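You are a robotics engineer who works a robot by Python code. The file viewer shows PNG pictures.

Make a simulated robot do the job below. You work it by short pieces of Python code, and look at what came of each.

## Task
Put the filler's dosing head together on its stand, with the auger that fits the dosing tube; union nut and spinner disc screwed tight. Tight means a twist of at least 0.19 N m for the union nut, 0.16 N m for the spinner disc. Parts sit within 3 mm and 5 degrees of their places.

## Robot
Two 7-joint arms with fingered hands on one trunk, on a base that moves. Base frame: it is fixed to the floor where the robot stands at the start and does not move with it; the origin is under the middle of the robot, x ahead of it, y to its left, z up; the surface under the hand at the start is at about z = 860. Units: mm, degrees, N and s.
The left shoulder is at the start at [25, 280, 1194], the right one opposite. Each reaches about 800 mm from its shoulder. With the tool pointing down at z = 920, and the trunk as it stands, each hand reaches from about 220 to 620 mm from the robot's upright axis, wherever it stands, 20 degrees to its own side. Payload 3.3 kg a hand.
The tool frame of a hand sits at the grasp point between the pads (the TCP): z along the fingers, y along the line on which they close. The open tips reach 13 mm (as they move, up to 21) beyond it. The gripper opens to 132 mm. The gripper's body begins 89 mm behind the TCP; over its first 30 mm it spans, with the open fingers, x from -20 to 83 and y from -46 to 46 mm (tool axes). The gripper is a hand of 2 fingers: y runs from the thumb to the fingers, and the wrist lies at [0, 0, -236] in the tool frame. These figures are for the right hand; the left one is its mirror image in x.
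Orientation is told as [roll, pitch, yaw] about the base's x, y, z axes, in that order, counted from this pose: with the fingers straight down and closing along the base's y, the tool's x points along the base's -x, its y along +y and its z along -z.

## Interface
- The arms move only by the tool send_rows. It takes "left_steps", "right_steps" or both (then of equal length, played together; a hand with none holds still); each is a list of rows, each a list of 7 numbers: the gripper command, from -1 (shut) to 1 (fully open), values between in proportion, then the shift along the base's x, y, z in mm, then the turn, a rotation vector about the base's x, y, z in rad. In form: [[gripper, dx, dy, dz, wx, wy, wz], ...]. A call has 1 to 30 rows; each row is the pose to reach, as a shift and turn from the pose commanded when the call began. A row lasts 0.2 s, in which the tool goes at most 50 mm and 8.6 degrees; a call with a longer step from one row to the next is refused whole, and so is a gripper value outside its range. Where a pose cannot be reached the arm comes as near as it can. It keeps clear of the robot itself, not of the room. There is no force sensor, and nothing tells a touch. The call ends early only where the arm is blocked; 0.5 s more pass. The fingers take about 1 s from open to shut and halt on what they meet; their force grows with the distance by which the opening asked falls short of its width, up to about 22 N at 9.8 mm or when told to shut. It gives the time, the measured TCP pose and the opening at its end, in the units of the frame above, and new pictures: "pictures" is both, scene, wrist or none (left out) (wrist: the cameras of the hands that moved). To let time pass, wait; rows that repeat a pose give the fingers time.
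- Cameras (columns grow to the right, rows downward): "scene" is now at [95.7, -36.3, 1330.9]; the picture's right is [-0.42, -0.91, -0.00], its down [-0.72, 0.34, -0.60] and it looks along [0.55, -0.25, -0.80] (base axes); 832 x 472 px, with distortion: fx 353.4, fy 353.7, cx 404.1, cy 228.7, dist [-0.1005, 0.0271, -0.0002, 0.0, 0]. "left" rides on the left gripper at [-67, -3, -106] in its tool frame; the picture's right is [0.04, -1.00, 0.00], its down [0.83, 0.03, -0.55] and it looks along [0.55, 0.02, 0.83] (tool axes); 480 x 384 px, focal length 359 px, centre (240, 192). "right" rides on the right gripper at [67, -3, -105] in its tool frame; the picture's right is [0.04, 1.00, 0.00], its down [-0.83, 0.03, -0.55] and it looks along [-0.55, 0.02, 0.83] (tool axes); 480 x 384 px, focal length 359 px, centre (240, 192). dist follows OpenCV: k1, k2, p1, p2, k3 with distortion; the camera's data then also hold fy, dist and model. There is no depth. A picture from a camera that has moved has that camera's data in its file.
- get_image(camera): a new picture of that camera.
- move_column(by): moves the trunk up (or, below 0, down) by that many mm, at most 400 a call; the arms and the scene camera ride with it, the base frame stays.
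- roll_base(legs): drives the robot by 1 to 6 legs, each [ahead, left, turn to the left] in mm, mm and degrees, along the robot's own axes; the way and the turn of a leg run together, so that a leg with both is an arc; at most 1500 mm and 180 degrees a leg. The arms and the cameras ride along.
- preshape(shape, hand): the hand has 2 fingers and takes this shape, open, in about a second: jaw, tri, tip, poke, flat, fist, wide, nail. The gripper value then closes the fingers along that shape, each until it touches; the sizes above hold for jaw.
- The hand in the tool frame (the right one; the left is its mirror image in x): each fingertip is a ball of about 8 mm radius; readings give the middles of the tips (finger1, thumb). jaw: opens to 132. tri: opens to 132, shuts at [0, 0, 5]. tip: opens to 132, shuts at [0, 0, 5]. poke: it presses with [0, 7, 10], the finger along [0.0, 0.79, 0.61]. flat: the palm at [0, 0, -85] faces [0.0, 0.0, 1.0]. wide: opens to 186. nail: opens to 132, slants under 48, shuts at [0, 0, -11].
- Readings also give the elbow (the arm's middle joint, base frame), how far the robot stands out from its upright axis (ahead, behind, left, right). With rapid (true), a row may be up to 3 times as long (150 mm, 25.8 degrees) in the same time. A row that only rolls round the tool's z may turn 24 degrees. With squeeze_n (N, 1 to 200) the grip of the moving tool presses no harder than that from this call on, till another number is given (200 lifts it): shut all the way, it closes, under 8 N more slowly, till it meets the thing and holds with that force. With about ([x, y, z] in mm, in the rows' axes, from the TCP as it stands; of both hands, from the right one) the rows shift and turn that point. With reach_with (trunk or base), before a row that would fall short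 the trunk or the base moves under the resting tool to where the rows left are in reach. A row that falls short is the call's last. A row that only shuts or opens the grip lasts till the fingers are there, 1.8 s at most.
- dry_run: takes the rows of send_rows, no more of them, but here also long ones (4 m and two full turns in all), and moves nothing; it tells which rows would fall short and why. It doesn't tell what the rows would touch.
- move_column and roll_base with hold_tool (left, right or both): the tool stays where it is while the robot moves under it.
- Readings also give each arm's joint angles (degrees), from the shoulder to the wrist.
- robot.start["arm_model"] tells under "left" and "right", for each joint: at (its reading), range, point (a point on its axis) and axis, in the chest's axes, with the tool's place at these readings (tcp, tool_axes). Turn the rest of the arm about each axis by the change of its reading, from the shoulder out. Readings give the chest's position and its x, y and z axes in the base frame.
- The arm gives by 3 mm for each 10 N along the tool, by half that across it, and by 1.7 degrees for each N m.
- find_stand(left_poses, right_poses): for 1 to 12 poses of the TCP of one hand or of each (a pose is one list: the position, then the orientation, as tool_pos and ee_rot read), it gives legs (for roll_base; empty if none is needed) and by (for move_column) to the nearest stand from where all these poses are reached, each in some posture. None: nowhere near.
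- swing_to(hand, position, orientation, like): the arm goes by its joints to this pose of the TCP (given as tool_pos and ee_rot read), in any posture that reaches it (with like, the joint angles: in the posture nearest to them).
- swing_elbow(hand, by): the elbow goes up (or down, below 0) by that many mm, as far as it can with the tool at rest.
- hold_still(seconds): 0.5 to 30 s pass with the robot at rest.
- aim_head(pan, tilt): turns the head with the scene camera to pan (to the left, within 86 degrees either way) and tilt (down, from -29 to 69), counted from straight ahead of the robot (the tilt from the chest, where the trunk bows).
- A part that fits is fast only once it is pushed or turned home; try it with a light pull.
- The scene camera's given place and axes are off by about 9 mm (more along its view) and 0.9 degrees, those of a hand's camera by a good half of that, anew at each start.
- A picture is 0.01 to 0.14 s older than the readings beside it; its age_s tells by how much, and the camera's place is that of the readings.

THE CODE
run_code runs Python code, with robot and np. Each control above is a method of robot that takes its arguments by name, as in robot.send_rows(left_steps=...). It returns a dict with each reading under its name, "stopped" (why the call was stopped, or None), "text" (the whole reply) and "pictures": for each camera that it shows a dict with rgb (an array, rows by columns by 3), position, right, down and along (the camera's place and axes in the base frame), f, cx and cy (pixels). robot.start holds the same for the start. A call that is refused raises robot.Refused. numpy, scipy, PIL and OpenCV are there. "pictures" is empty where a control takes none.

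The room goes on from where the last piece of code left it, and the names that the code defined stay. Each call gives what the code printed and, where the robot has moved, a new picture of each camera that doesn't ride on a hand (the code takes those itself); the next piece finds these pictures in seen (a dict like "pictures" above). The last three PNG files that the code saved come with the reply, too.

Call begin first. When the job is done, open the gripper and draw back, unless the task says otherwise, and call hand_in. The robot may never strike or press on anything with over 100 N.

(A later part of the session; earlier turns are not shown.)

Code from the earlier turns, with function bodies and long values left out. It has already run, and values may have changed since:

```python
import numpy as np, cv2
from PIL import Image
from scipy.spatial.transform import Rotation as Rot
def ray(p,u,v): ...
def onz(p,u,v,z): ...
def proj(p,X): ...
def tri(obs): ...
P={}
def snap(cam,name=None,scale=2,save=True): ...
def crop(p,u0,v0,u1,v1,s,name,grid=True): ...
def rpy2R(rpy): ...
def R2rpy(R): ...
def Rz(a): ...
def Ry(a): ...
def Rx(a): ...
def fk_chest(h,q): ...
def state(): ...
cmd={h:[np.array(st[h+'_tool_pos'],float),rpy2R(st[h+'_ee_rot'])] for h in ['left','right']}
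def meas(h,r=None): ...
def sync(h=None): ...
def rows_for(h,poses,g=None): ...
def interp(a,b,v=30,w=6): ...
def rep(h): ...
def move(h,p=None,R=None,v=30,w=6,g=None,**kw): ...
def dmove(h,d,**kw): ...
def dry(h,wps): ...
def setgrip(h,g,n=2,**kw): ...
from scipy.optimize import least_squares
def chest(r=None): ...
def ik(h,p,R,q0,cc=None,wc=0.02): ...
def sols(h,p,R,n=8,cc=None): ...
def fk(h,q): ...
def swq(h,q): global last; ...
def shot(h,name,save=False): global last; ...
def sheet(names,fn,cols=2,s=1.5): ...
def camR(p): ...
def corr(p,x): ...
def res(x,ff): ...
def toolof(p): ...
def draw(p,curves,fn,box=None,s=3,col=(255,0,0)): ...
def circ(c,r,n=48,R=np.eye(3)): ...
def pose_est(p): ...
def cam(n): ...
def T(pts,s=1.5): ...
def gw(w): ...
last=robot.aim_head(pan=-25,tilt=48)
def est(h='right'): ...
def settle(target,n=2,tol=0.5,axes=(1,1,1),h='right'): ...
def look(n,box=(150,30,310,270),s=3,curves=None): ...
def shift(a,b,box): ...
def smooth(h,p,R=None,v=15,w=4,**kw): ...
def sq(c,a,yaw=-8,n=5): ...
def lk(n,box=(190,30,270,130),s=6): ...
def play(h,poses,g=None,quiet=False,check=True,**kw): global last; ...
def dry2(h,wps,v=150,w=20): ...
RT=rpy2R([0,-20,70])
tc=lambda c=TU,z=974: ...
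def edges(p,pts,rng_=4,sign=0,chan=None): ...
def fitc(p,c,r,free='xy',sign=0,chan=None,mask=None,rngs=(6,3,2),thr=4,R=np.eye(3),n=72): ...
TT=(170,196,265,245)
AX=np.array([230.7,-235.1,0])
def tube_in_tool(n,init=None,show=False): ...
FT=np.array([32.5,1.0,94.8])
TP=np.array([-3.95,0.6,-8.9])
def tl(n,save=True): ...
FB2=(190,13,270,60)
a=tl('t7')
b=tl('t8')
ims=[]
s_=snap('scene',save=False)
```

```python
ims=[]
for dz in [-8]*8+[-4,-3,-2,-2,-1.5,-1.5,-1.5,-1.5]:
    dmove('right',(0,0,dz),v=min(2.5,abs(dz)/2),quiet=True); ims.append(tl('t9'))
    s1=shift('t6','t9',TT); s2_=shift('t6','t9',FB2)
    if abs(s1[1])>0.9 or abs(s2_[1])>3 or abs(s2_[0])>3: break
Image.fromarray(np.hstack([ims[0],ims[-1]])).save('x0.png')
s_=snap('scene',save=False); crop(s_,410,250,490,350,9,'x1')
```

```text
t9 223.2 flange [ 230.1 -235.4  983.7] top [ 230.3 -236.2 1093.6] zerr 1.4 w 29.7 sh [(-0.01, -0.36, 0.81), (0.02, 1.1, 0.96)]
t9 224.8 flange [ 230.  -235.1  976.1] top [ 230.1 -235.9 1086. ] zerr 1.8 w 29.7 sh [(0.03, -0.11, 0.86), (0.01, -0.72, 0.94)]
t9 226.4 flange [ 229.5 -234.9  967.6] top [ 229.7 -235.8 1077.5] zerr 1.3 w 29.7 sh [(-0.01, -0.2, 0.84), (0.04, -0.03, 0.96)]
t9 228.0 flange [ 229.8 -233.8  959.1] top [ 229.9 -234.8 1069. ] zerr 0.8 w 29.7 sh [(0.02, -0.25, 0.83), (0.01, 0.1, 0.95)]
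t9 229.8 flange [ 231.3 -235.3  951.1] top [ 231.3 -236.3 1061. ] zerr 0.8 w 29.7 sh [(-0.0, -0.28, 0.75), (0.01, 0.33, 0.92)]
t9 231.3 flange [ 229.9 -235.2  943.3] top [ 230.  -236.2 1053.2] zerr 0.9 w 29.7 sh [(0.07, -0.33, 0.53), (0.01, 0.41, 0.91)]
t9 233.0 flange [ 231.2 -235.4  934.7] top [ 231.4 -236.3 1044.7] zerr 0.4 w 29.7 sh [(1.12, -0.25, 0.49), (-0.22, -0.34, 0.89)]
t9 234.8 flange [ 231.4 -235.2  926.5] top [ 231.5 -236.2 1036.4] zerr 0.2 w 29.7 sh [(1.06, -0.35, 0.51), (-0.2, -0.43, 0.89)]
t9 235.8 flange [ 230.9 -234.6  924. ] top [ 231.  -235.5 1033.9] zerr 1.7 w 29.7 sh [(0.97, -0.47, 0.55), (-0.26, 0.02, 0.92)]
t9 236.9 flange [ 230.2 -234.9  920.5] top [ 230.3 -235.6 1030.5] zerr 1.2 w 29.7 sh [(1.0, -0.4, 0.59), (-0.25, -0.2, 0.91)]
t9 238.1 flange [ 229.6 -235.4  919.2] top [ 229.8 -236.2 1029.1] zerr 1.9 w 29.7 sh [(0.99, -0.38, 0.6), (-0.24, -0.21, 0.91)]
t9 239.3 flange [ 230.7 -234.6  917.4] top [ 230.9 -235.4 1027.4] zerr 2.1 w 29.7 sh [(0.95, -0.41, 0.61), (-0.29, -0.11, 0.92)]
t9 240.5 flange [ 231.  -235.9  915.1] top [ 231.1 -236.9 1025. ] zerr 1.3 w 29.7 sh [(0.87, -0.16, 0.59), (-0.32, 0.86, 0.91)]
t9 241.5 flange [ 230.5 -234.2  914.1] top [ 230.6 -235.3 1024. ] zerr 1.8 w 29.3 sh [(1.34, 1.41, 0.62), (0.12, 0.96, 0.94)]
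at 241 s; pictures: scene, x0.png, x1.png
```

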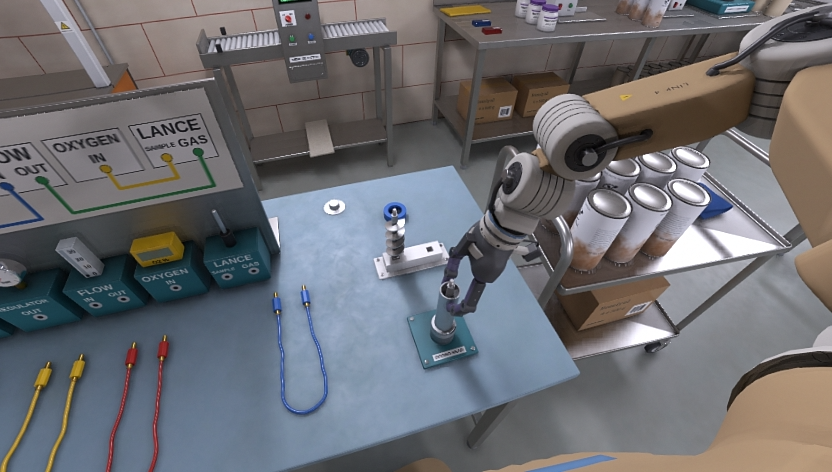

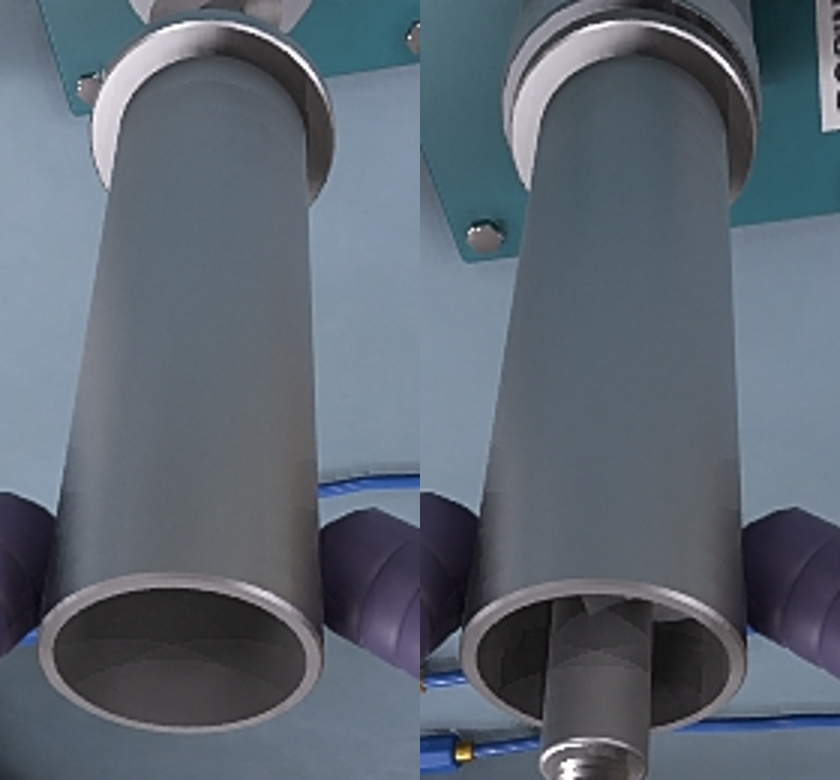

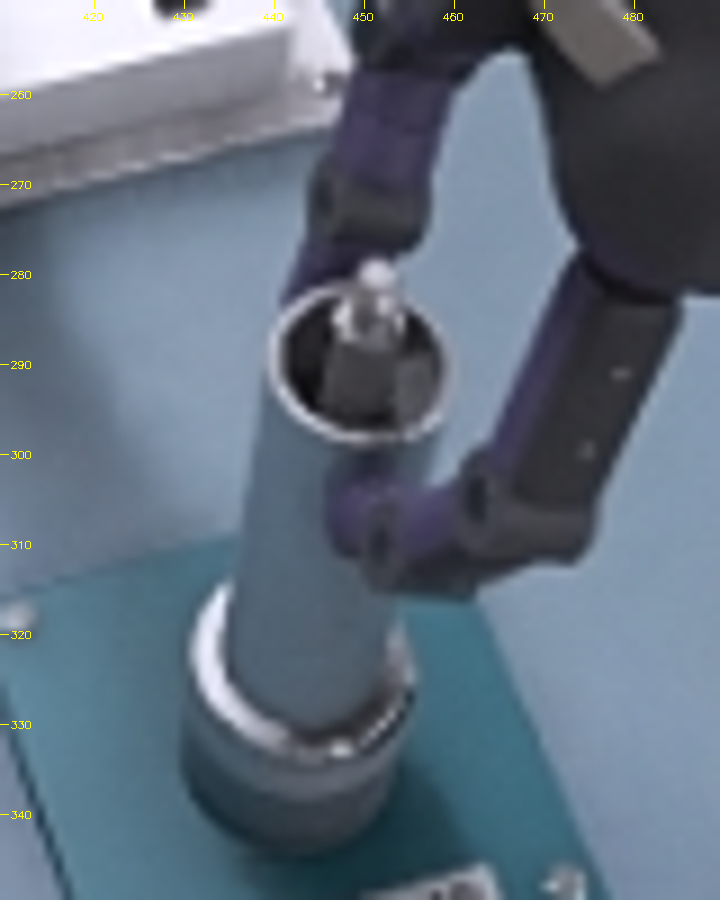

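```python
setgrip('right',gw(40),n=3,quiet=True)
setgrip('right',gw(90),n=3,quiet=True)
dmove('right',-RT[:,2]*30+Rz(70)@np.array([-40,0,0]),v=15)
RN=rpy2R([0,-35,70])
move('right',AX+Rz(70)@np.array([-70,0,960]),RN,v=15,w=4)
p=shot('right','u0')
move('right',AX+Rz(45)@np.array([-70,0,960]),rpy2R([0,-35,45]),v=15,w=5)
move('right',AX+Rz(10)@np.array([-70,0,960]),rpy2R([0,-35,10]),v=15,w=5)
p=shot('right','u1')
sheet(['u0','u1'],'sh1',s=2)
```

```text
right t 245.5 pos [ 215.5 -284.8 1042. ] rot [0.0, -19.9, 70.1] err [ 2.4 -0.4  1.3] [-0.09  0.03  0.1 ] w 88.1 q [105.2, 62.8, -120.9, 123.2, -52.2, 0.6, -12.7] stop None
right t 247.2 pos [ 207.1 -303.1  961.1] rot [0.0, -34.7, 70.2] err [ 0.3 -2.2  1.1] [-0.28  0.1   0.2 ] w 88.1 q [80.9, 72.1, -120.5, 109.6, -25.9, 6.6, -39.0] stop None
right t 249.1 pos [ 180.  -284.5  962.1] rot [0.1, -34.7, 45.2] err [-1.2  0.1  2.1] [-0.15  0.27  0.26] w 88.1 q [71.1, 77.0, -120.7, 127.4, -11.7, -22.5, -22.8] stop None
right t 251.4 pos [ 163.8 -247.3  961.3] rot [0.2, -34.7, 10.4] err [ 2.  -0.   1.3] [0.11 0.32 0.51] w 88.2 q [27.4, 55.5, -103.3, 139.8, 62.6, -68.8, -63.5] stop None
at 252 s; pictures: scene, sh1.png
```

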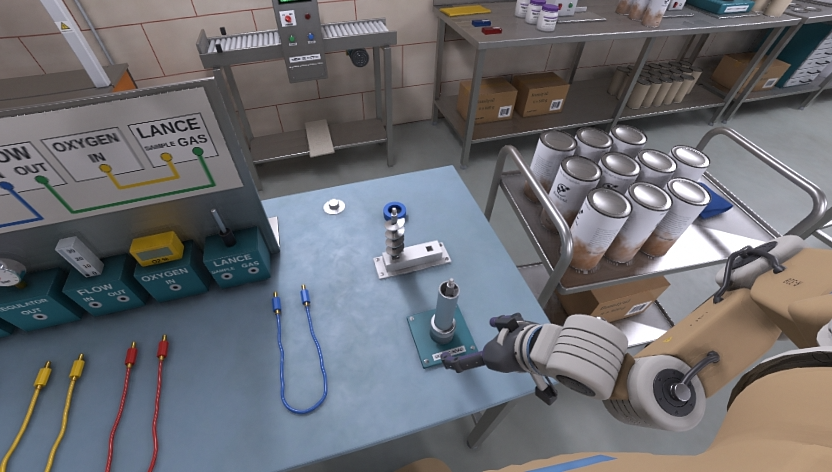

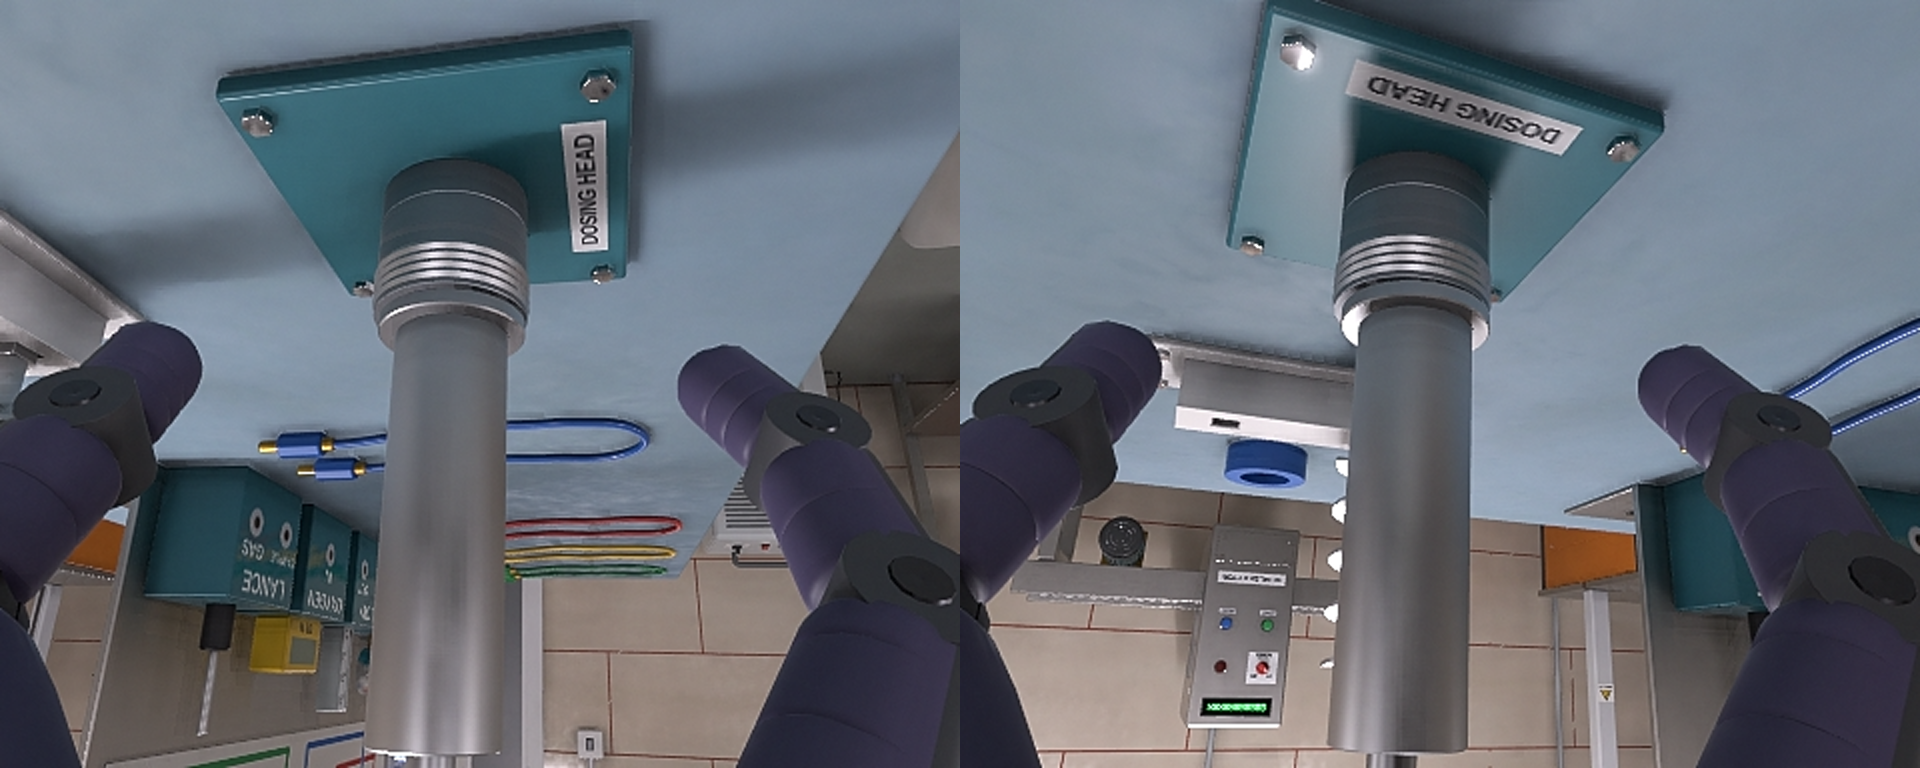

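```python
sN=snap('scene','sN',save=False)
print('near bend',tri([(P['s0'],659,188),(sN,565,238)]))
print('near shelf corner',tri([(P['s0'],632,259),(sN,562,288)]))
print('can top',tri([(P['s0'],713,142),(sN,611,204)]))
print('far bend at z 1000',onz(sN,512,150,1000),onz(sN,512,150,950))
print('table corners',onz(sN,578,375,861),onz(sN,453,167,861))
print('elbow',last['right_elbow'])
crop(P['u0'],175,70,280,190,9,'x0')
```

```text
near bend (array([ 260.8, -549.7,  951.6]), array([0.4, 0.4]))
near shelf corner (array([ 235.4, -610.5,  745.2]), array([1.9, 1.9]))
can top (array([ 284.4, -701.7,  973.4]), array([3., 3.]))
far bend at z 1000 [ 513.78585966 -585.19262384 1000.        ] [ 566.4052926  -638.58239623  950.        ]
table corners [  34.53717931 -423.67333035  861.        ] [ 662.8989954  -519.18406903  861.        ]
elbow [-17.8, -503.8, 1198.1]
at 252 s; pictures: x0.png
```

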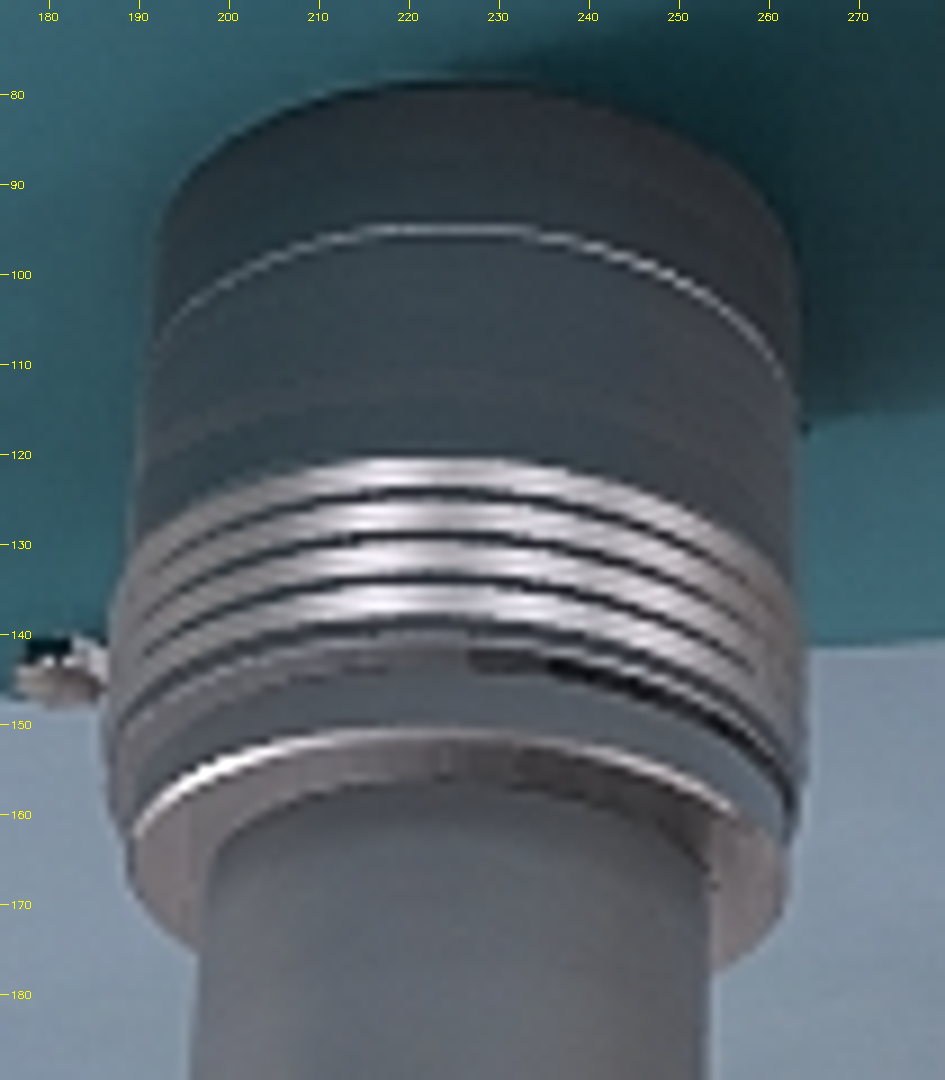

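```python
move('right',AX+Rz(45)@np.array([-70,0,960]),rpy2R([0,-35,45]),v=15,w=5)
move('right',AX+Rz(70)@np.array([-90,0,1000]),RN,v=15,w=5)
move('right',(260,-380,1100),rpy2R([0,-35,55]),v=25,w=5)
for nm,poses in [('nut',[[569,-283,874,0,-35,45],[569,-283,960,0,-35,45]]),('nut30',[[569,-283,874,0,-35,30],[569,-283,960,0,-35,30]]),('disc',[[655,-152,880,0,0,0],[655,-152,960,0,0,0]]),('disc35',[[655,-152,880,0,-35,0],[655,-152,960,0,-35,0]]),('disc20',[[655,-152,880,0,-20,0],[655,-152,960,0,-20,0]])]:
    print(nm,robot.find_stand(right_poses=poses)['text'].replace('\n',' '))
R=rpy2R([0,-35,45]); dry('right',[((480,-380,1080),R),((569,-283,960),R),((569,-283,874),R)])
```

```text
right t 254.0 pos [ 181.2 -286.2  960.8] rot [-0.1, -34.8, 45.1] err [-0.  -1.6  0.8] [-0.2   0.08  0.04] w 88.2 q [67.8, 77.8, -116.7, 127.6, -12.4, -22.4, -23.4] stop None
right t 255.7 pos [ 201.7 -320.2 1002.2] rot [0.1, -34.8, 70.1] err [ 1.8 -0.5  2.2] [-0.16  0.15  0.16] w 88.2 q [80.6, 79.7, -109.3, 114.2, -37.1, 9.3, -39.4] stop None
right t 257.3 pos [ 260.5 -380.8 1101. ] rot [0.3, -35.1, 55.2] err [ 0.5 -0.8  1. ] [0.22 0.14 0.37] w 88.2 q [93.1, 84.5, -96.8, 109.7, -55.2, 16.0, -26.0] stop None
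nut legs: [[150.0, 0.0, 0.0]] by: -200.0
nut30 legs: [[150.0, 0.0, 0.0]] by: -200.0
disc legs: [[75.0, 0.0, 0.0], [0.0, 0.0, 60.0]] by: -200.0
disc35 legs: [[150.0, 0.0, 0.0], [0.0, 0.0, 15.0]] by: -200.0
disc20 legs: [[150.0, 75.0, 0.0], [0.0, 0.0, 15.0]] by: -200.0
3 rows: right hand would fall short: row 2, 3 (row 2: the arm is stretched; short by 101.0 mm and 0.0 degrees; the last pose is in reach with the trunk moved by -350.0 mm; with reach_with the robot looks for a place from which the rows are in reach)
right fingertips at the last pose, as now bent (base frame): [[534.0, -244.0, 871.0], [609.0, -319.0, 871.0]]
at 257 s; pictures: scene
```

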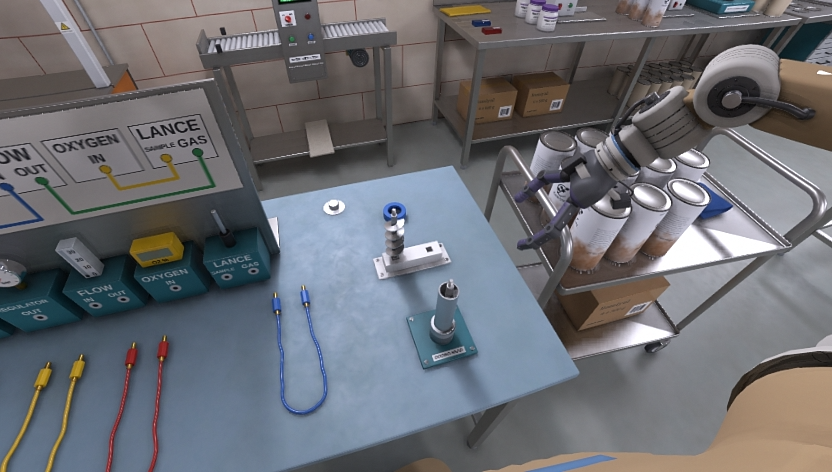

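```python
move('right',(260,-380,1200),v=25)
last=robot.roll_base(legs=[[114,0,0]]); sync(); print(last['stopped'],last['robot x, y, heading']); rep('right')
last=robot.move_column(by=-110); sync(); print(last['stopped'],last['chest position']); rep('right'); print(last['right_elbow'],last['left_tool_pos'])
R=rpy2R([0,-35,45]); dry2('right',[((480,-380,1050),R),((569,-283,960),R),((569,-283,874),R)])
```

```text
right t 258.6 pos [ 261.  -382.8 1202.7] rot [-0.1, -34.9, 55.3] err [ 1.  -2.8  2.7] [-0.13 -0.01  0.24] w 88.2 q [105.1, 82.6, -84.5, 109.5, -75.6, 23.5, -20.3] stop None
stopped in leg 1: the robot was blocked; the commanded pose is now the measured one [-17.8, 0.5, -0.1]
right t 261.6 pos [ 360.6 -383.8 1202.4] rot [0.1, -34.9, 55.4] err [0. 0. 0.] [0. 0. 0.] w 88.2 q [105.0, 82.6, -84.6, 109.4, -75.6, 23.5, -20.5] stop stopped in leg 1: the robot was blocked; the commanded pose is now the measured one
None [-12.7, -1.6, 1258.9]
right t 263.4 pos [ 361.4 -382.8 1092.9] rot [0.0, -34.9, 55.4] err [0. 0. 0.] [0. 0. 0.] w 88.2 q [73.9, 80.6, -47.4, 108.8, -83.2, 20.9, -21.7] stop None
[74.5, -565.4, 1257.3] [300.2, 318.3, 1192.1]
   every row is in reach
at 263 s; pictures: scene
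```

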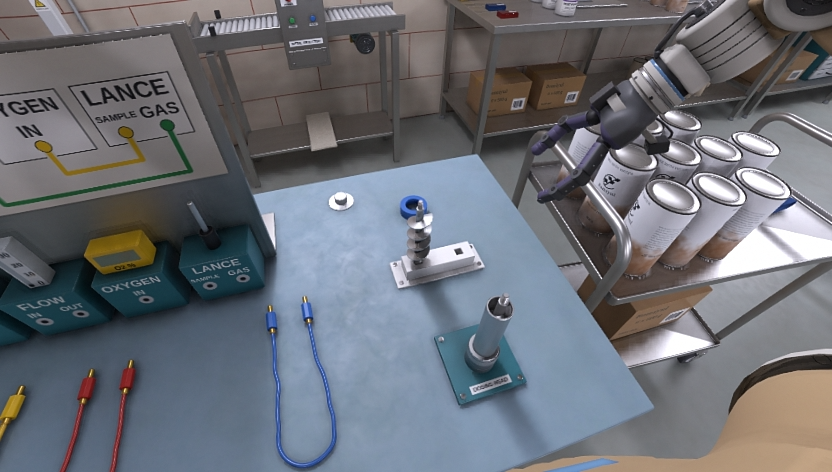

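```python
print(last['text'])
snap('left','L1')
r=robot.aim_head(pan=0,tilt=69); Image.fromarray(r['pictures']['scene']['rgb']).save('x1.png')
last=robot.aim_head(pan=-25,tilt=45)
```

```text
time_s: 263.4
left_tool_pos: [300.2, 318.3, 1192.1]
left_ee_rot: [-0.2, -0.1, 0.0]
left_gripper_width: 131.9
left_shape: jaw
left_fingertips: [[0.2, 74.0, 5.3], [0.5, -75.4, 4.5]]
left_joint angles: [155.6, 39.0, -126.6, 111.9, -83.6, 46.7, -120.8]
left_elbow: [119.2, 444.6, 1469.9]
right_tool_pos: [361.4, -382.8, 1092.9]
right_ee_rot: [0.0, -34.9, 55.4]
right_gripper_width: 88.2
right_shape: jaw
right_fingertips: [[0.1, 52.8, 4.7], [-0.3, -52.8, 5.2]]
right_joint angles: [73.9, 80.6, -47.4, 108.8, -83.2, 20.9, -21.7]
right_elbow: [74.5, -565.4, 1257.3]
trunk travel left (down, up): [-542.0, 219.0]
robot x, y, heading: [-17.7, 0.5, -0.1]
stands out: [438.0, 290.0, 517.0, 630.0]
chest position: [-12.7, -1.6, 1258.9]
chest axes: [[0.9999, 0.0011, -0.0142], [-0.0011, 1.0, 0.0009], [0.0142, -0.0009, 0.9999]]
head pan, tilt: [-25.0, 48.0]
at 266 s; pictures: scene, L1.png, x1.png
```

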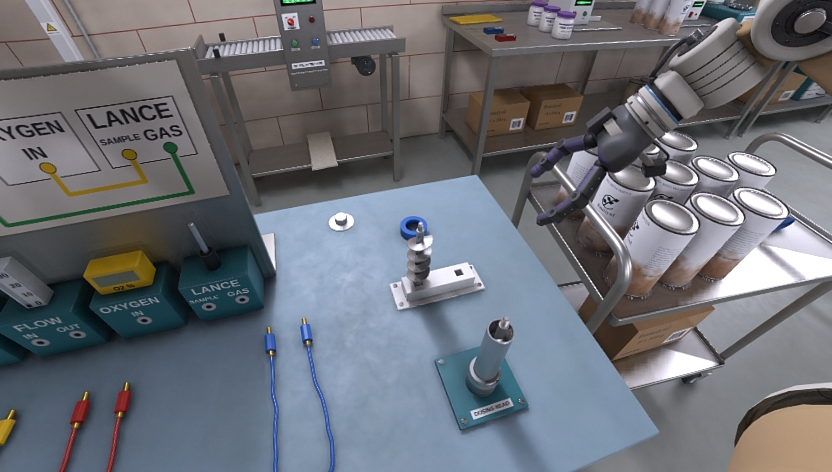

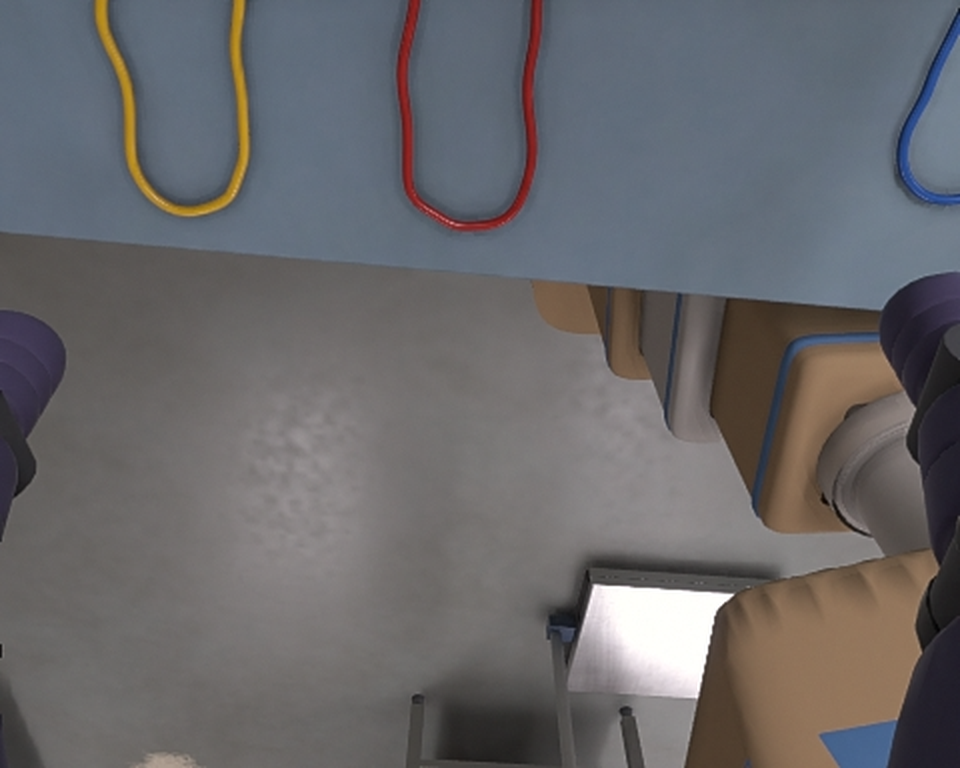

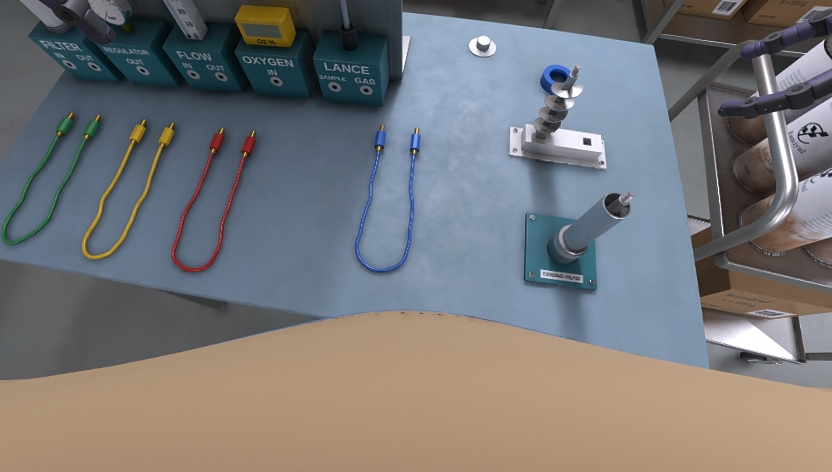

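```python
last=robot.roll_base(legs=[[-15,0,0]]); sync(); print(last['stopped'],last['robot x, y, heading'])
last=robot.move_column(by=-30); sync(); print(last['stopped'],last['chest position']); rep('right')
RN=rpy2R([0,-35,45]); NU=np.array([569.3,-283.3,0])
if dry2('right',[((480,-380,1050),RN),((569,-283,960),RN),((569,-283,874),RN)]):
    move('right',(480,-380,1050),RN,v=25)
    move('right',NU+Rz(45)@np.array([-25,0,940]),RN,v=20)
    p=shot('right','n0'); print(last['right_elbow'])
    draw(cam(p),[circ(NU+[0,0,880],28.5,36),circ(NU+[0,0,880],17.4,24)],'x0',s=2)
```

```text
None [-33.0, 0.5, 0.2]
None [-26.0, -0.7, 1234.1]
right t 268.3 pos [ 346.3 -381.  1062.7] rot [0.0, -34.9, 55.4] err [0. 0. 0.] [0. 0. 0.] w 88.2 q [72.5, 80.9, -46.0, 109.3, -83.0, 20.8, -21.7] stop None
   every row is in reach
right t 270.0 pos [ 478.7 -380.4 1051.2] rot [-0.3, -34.9, 45.3] err [-1.3 -0.4  1.2] [-0.24 -0.1   0.13] w 88.2 q [95.8, 61.0, -77.2, 79.2, -75.1, 13.9, -22.9] stop None
right t 272.1 pos [ 552.7 -301.8  938.3] rot [-0.4, -34.9, 45.3] err [ 1.1 -0.8 -1.7] [-0.3  -0.16  0.07] w 88.2 q [82.8, 42.2, -81.3, 61.9, -58.2, 8.5, -25.6] stop None
[222.8, -457.3, 1197.9]
at 273 s; pictures: scene, x0.png
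```

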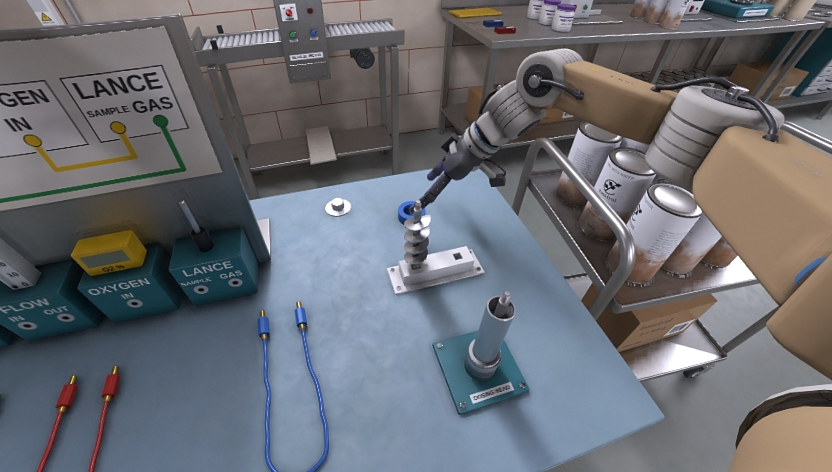

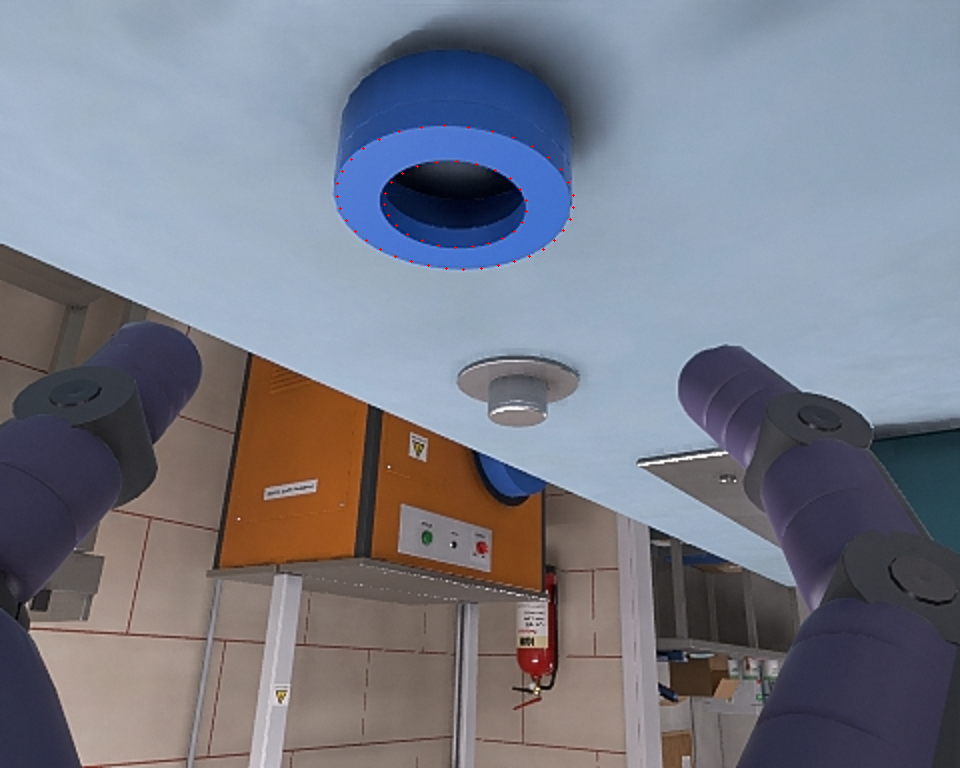

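```python
def fitmulti(ns,c,r,sign=0,chan=None,maskf=None,rngs=(4,2,1.5),n=72,thr=3,free='xyzr'):
    x=np.r_[c,r].astype(float); qs=[cam(k) for k in ns]; idx=['xyzr'.index(k) for k in free]
    for rg in rngs:
        E=[]
        for q in qs:
            pts=circ(x[:3],x[3],n); e,nn,st_=edges(q,pts,rg,sign,chan); ok=(st_>thr)&(e[:,0]>1)&(e[:,0]<478)&(e[:,1]>1)&(e[:,1]<382)
            if maskf: ok&=maskf(q,pts)
            E.append((e,nn,ok))
        def f(y):
            z=x.copy(); z[idx]=y[:len(idx)]; dv=y[len(idx):].reshape(-1,3)
            return np.concatenate([((proj(q,circ(z[:3]+d,z[3],n))-e)*nn).sum(1)[ok]/0.3/np.sqrt(n/8) for q,(e,nn,ok),d in zip(qs,E,dv)]+[dv.ravel()/0.7])
        s_=least_squares(f,np.r_[x[idx],np.zeros(3*len(qs))],loss='soft_l1'); x[idx]=s_.x[:len(idx)]
    return x.round(2),round(s_.cost,1)
ns=['n0','f0','f1','e0','e5','c0','c1']
print('hole',fitmulti(ns,NU+[0,0,880],17.4,sign=1))
print('outer',fitmulti(['n0','f1','e5','c0'],NU+[0,0,880],28.5,sign=0,chan=(-1,0,1)))
q=cam('n0'); print('n0 hole',fitc(q,NU+[0,0,880],17.4,'xyr',sign=1))
c=fitc(q,NU+[0,0,880],17.4,'xyr',sign=1)[0]
draw(q,[circ(c[:3],28.3,36),circ(c[:3],c[3],24),circ(c[:3]*[1,1,0]+[0,0,860],28.3,36)],'x0',box=(155,10,300,145),s=7)
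```

```text
hole (array([ 568.89, -283.43,  881.19,   17.55]), np.float64(12.5))
outer (array([ 569.37, -283.07,  880.38,   28.57]), np.float64(15.1))
n0 hole (array([ 569.93585345, -283.64131885,  880.        ,   17.73209259]), 0.028837859838148773, 72)
at 273 s; pictures: x0.png
```

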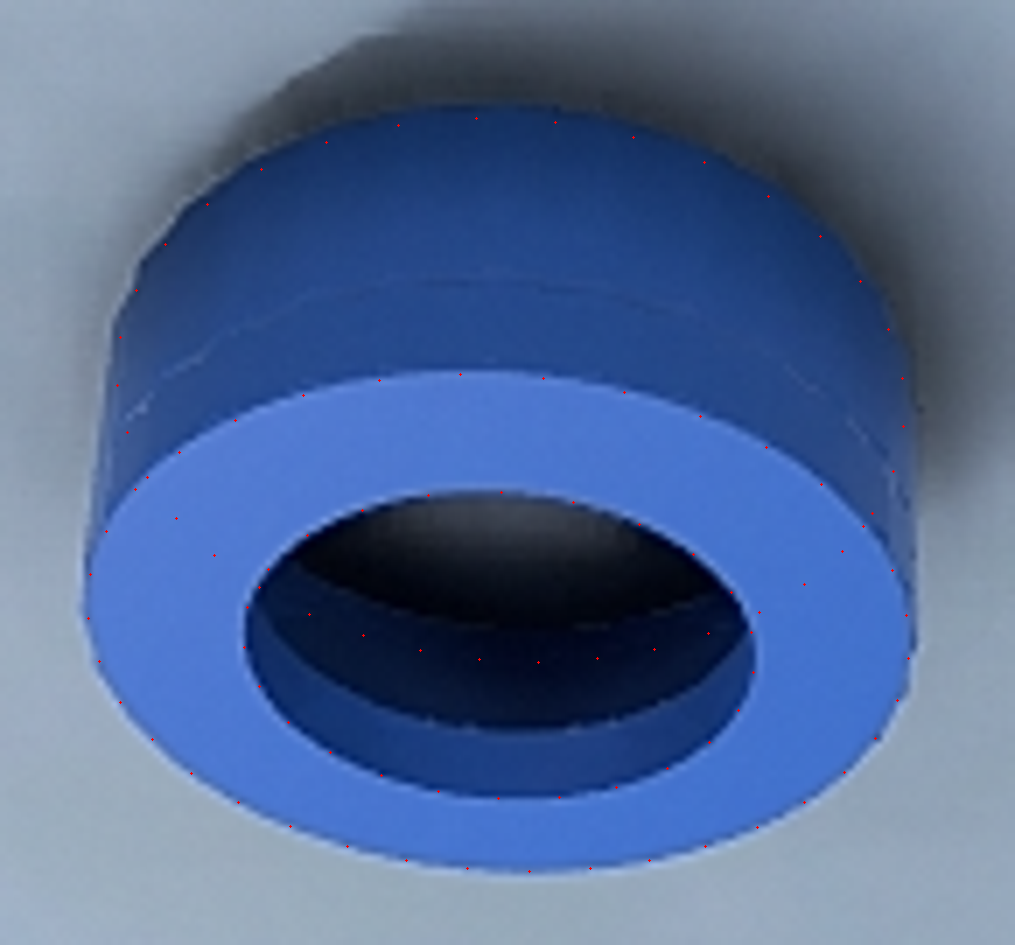

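```python
NU=np.array([569.5,-283.4,0]); BZ=np.array([0,0,4.8])
def nut_rel(n,c0):
    p=P[n]; q=cam(p); pe,Re=pose_est(p)
    x,e,k=fitc(q,c0,17.6,'xyz',sign=1,rngs=(8,4,2,1.5))
    x2,e2,k2=fitc(q,x[:3],28.55,'xyz',sign=0,chan=(0,1,1),rngs=(3,2,1.5))
    b=pe+Re@BZ
    print(n,'hole',x[:3].round(1),round(e,2),'outer',x2[:3].round(1),round(e2,2),k2,'ball',b.round(1),'top-ball',(x[:3]-b).round(1),(x2[:3]-b).round(1))
    return x[:3],x2[:3],b
move('right',NU+[0,0,895]-RN@BZ,RN,v=12)
shot('right','n1'); a,b_,ball=nut_rel('n1',NU+[0,0,881])
d=(a+b_)/2-ball; dmove('right',[d[0],d[1],0],quiet=True); dmove('right',[0,0,d[2]-7.5],v=6)
shot('right','n2'); a,b_,ball=nut_rel('n2',NU+[0,0,881])
draw(cam('n2'),[circ(a,17.6,24),circ(b_,28.55,36)],'x0',s=2)
```

```text
right t 273.7 pos [ 567.9 -285.3  897.7] rot [-0.3, -34.9, 45.3] err [ 0.3  0.  -1.2] [-0.24 -0.1   0.13] w 88.2 q [79.3, 35.6, -83.6, 52.0, -53.1, 10.1, -28.9] stop None
n1 hole [ 569.3 -284.7  880.6] 0.01 outer [ 570.1 -284.   880. ] 0.03 72 ball [ 570.1 -283.6  894.3] top-ball [ -0.8  -1.1 -13.6] [  0.   -0.4 -14.2]
right t 275.9 pos [ 567.1 -288.8  875.8] rot [-0.4, -34.9, 45.3] err [-0.1 -2.7 -1.7] [-0.3  -0.16  0.07] w 88.2 q [77.0, 34.7, -84.2, 49.6, -50.6, 10.9, -30.5] stop None
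n2 hole [ 569.3 -285.1  881.2] 0.05 outer [ 570.  -284.4  880.9] 0.2 72 ball [ 569.3 -285.7  874. ] top-ball [-0.   0.5  7.3] [0.7 1.2 6.9]
at 276 s; pictures: scene, x0.png
```

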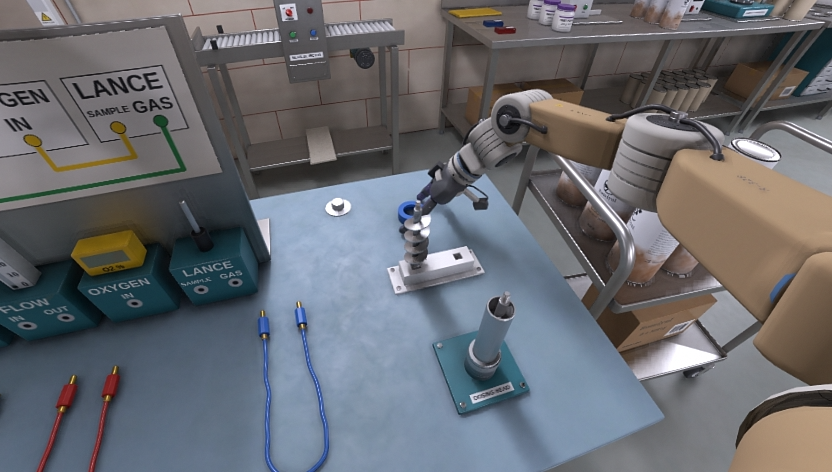

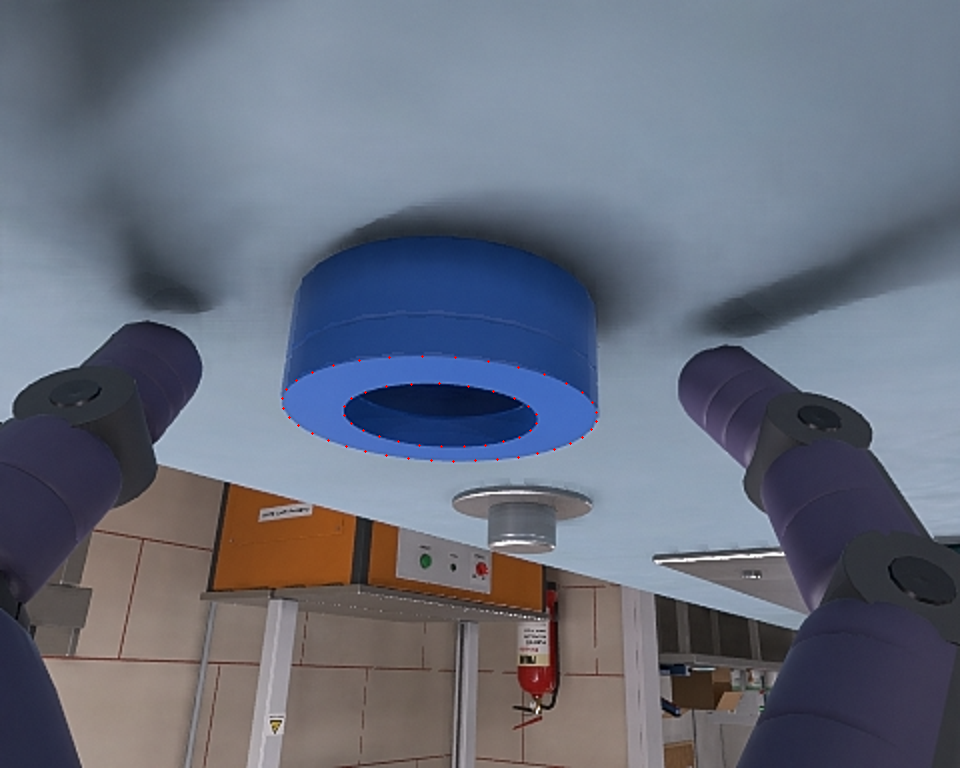

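```python
dmove('right',[0.4,0.8,-0.5],quiet=True)
setgrip('right',gw(66),n=3,quiet=True,squeeze_n=7)
setgrip('right',-1,n=3,quiet=True,squeeze_n=7)
setgrip('right',-1,n=2,squeeze_n=12)
shot('right','n3'); a,b_,ball=nut_rel('n3',NU+[0,0,881])
dmove('right',(0,0,15),v=3); shot('right','n4'); a,b_,ball=nut_rel('n4',a+[0,0,15])
NB=(150,180,290,228); print(shift('n3','n4',NB))
Image.fromarray(np.vstack([draw(cam(n),[],None,(90,100,360,250),3) for n in ['n3','n4']])).save('x0.png')
```

```text
right t 280.6 pos [ 568.  -285.9  876.4] rot [-0.4, -34.9, 45.3] err [ 0.4 -0.6 -0.6] [-0.3  -0.16  0.07] w 51.5 q [76.9, 34.4, -84.2, 49.6, -50.5, 10.7, -30.4] stop None
n3 hole [ 569.  -284.2  880.4] 0.21 outer [ 569.9 -283.4  879.9] 0.23 72 ball [ 569.8 -283.6  872. ] top-ball [-0.8 -0.7  8.4] [0.1 0.2 7.9]
right t 282.5 pos [ 568.1 -285.8  891.1] rot [-0.4, -34.9, 45.3] err [ 0.5 -0.5 -0.9] [-0.3  -0.16  0.07] w 51.5 q [78.4, 35.3, -83.5, 51.5, -52.3, 10.0, -29.4] stop None
n4 hole [ 569.  -284.5  896.1] 0.23 outer [ 569.8 -283.8  895.7] 0.25 72 ball [ 570.  -283.7  887.7] top-ball [-1.  -0.8  8.4] [-0.2 -0.1  8. ]
(np.float64(0.02), np.float64(-0.03), 1.0)
at 283 s; pictures: scene, x0.png
```

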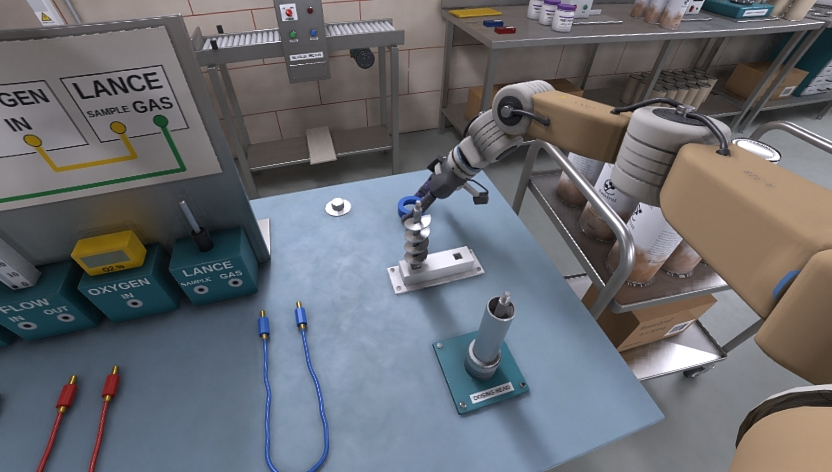

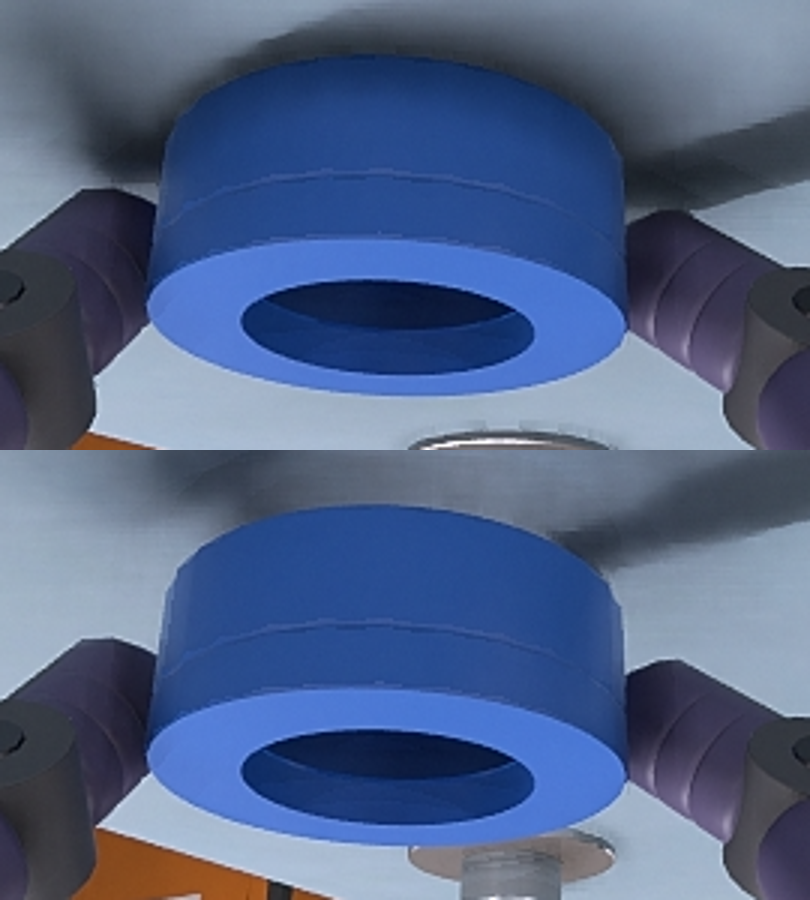

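```python
smooth('right',(555,-300,960),v=20)
smooth('right',(470,-390,1110),v=25)
last=robot.roll_base(legs=[[-105,0,0]]); sync(); print(last['stopped'],last['robot x, y, heading'])
last=robot.move_column(by=120); sync(); print(last['stopped'],last['chest position']); rep('right'); print(last['right_elbow'])
shot('right','n5'); print(shift('n4','n5',NB))
def Rn(y,p=-35): return rpy2R([0,p,y])
def npos(y,z,p=-35): return AX+[0,0,z]-Rn(y,p)@BZ
for y0 in [90,120]:
    dry2('right',[(npos(y0,1100),Rn(y0)),(npos(y0,915),Rn(y0)),(npos(140,915),Rn(140)),(npos(60,915),Rn(60)),(npos(-30,915),Rn(-30))])
```

```text
right t 284.4 pos [ 554.2 -300.   959.5] rot [-0.5, -34.9, 45.1] err [-0.8  0.  -0.5] [-0.36 -0.22 -0.19] w 51.5 q [85.1, 41.8, -80.3, 61.7, -61.1, 8.3, -25.0] stop None
right t 287.4 pos [ 469.  -391.8 1109.6] rot [-0.3, -34.9, 45.3] err [-1.  -1.8 -0.4] [-0.24 -0.1   0.13] w 51.3 q [117.5, 60.7, -97.9, 78.5, -74.2, 24.1, -19.7] stop None
None [-138.6, -0.6, 0.1]
None [-134.5, -0.8, 1348.3]
right t 290.7 pos [ 363.8 -391.9 1227.6] rot [-0.2, -34.8, 45.1] err [0. 0. 0.] [0. 0. 0.] w 51.3 q [105.2, 59.0, -78.9, 73.6, -83.7, 17.0, -24.9] stop None
[46.5, -517.6, 1402.4]
(np.float64(-0.03), np.float64(0.11), 0.91)
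   every row is in reach
   every row is in reach
at 291 s; pictures: scene
```

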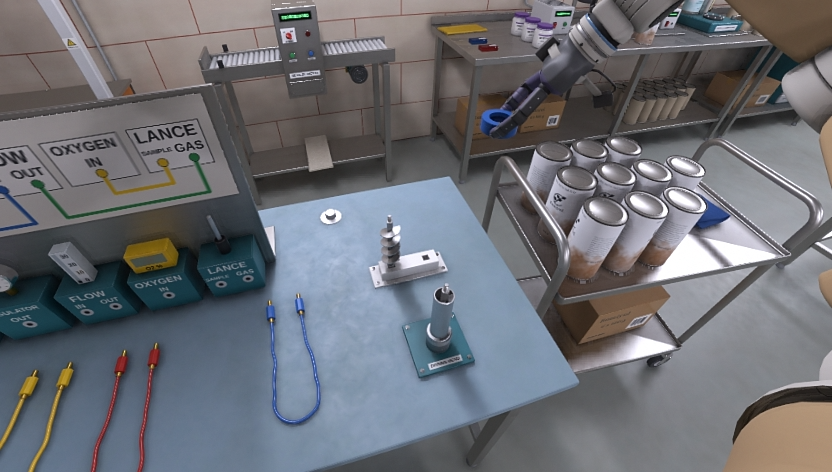

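```python
smooth('right',npos(100,1130),Rn(100),v=25,w=6)
smooth('right',npos(100,1080),Rn(100),v=15)
p=shot('right','n6'); q=cam(p); pe,Re=pose_est(p); print(shift('n4','n6',NB))
def fit5(q,c,r,sign=0,chan=None,rngs=(3,2,1.5),n=72,mask=None):
    x=np.r_[c,0,0].astype(float)
    cv=lambda x:circ(x[:3],r,n,Rot.from_rotvec([x[3],x[4],0],degrees=True).as_matrix())
    for rg in rngs:
        e,nn,st_=edges(q,cv(x),rg,sign,chan); ok=st_>3
        if mask is not None: ok&=mask(e)
        s_=least_squares(lambda y:((proj(q,cv(y))-e)*nn).sum(1)[ok],x,loss='cauchy',f_scale=0.3); x=s_.x
    return x,float(np.median(np.abs(s_.fun)))
a,b_,ball=nut_rel('n6',pe+Re@BZ+[0,0,8])
print('nut5',fit5(q,a,17.6,1),fit5(q,b_,28.55,0,(0,1,1)))
tt=fitc(q,AX+[0,0,1024.5],14.72,'xyz',sign=1,rngs=(4,2,1.5)); print('tube',tt)
draw(q,[circ(a,17.6,24),circ(b_,28.55,36),circ(tt[0][:3],14.72,24)],'x0',box=(130,0,330,240),s=4)
```

```text
right t 294.4 pos [ 231.8 -237.7 1135. ] rot [0.1, -35.1, 99.8] err [0.6 0.1 1.1] [ 0.08  0.1  -0.14] w 51.7 q [102.0, 55.8, -96.7, 101.0, -68.3, 34.7, -46.4] stop None
right t 295.9 pos [ 230.4 -237.6 1083.2] rot [0.1, -35.1, 99.8] err [-0.8  0.2 -0.7] [ 0.08  0.1  -0.14] w 51.7 q [94.8, 55.6, -98.4, 99.9, -63.0, 29.9, -49.4] stop None
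(np.float64(-0.62), np.float64(-0.02), 0.89)
n6 hole [ 229.8 -235.  1088.9] 0.21 outer [ 229.7 -234.1 1088.6] 0.42 71 ball [ 229.5 -233.6 1080.3] top-ball [ 0.3 -1.4  8.5] [ 0.2 -0.5  8.3]
nut5 (array([ 2.29768321e+02, -2.34623863e+02,  1.08873135e+03,  2.40407967e-01,
        1.00395621e-01]), 0.041687009910748946) (array([ 2.29679091e+02, -2.33430594e+02,  1.08853047e+03,  1.70700615e+00,
       -3.21787123e-01]), 0.5415521761243474)
tube (array([ 230.61331053, -239.05280003, 1028.76173219,   14.72      ]), 0.4299385232228177, 69)
at 296 s; pictures: scene, x0.png
```

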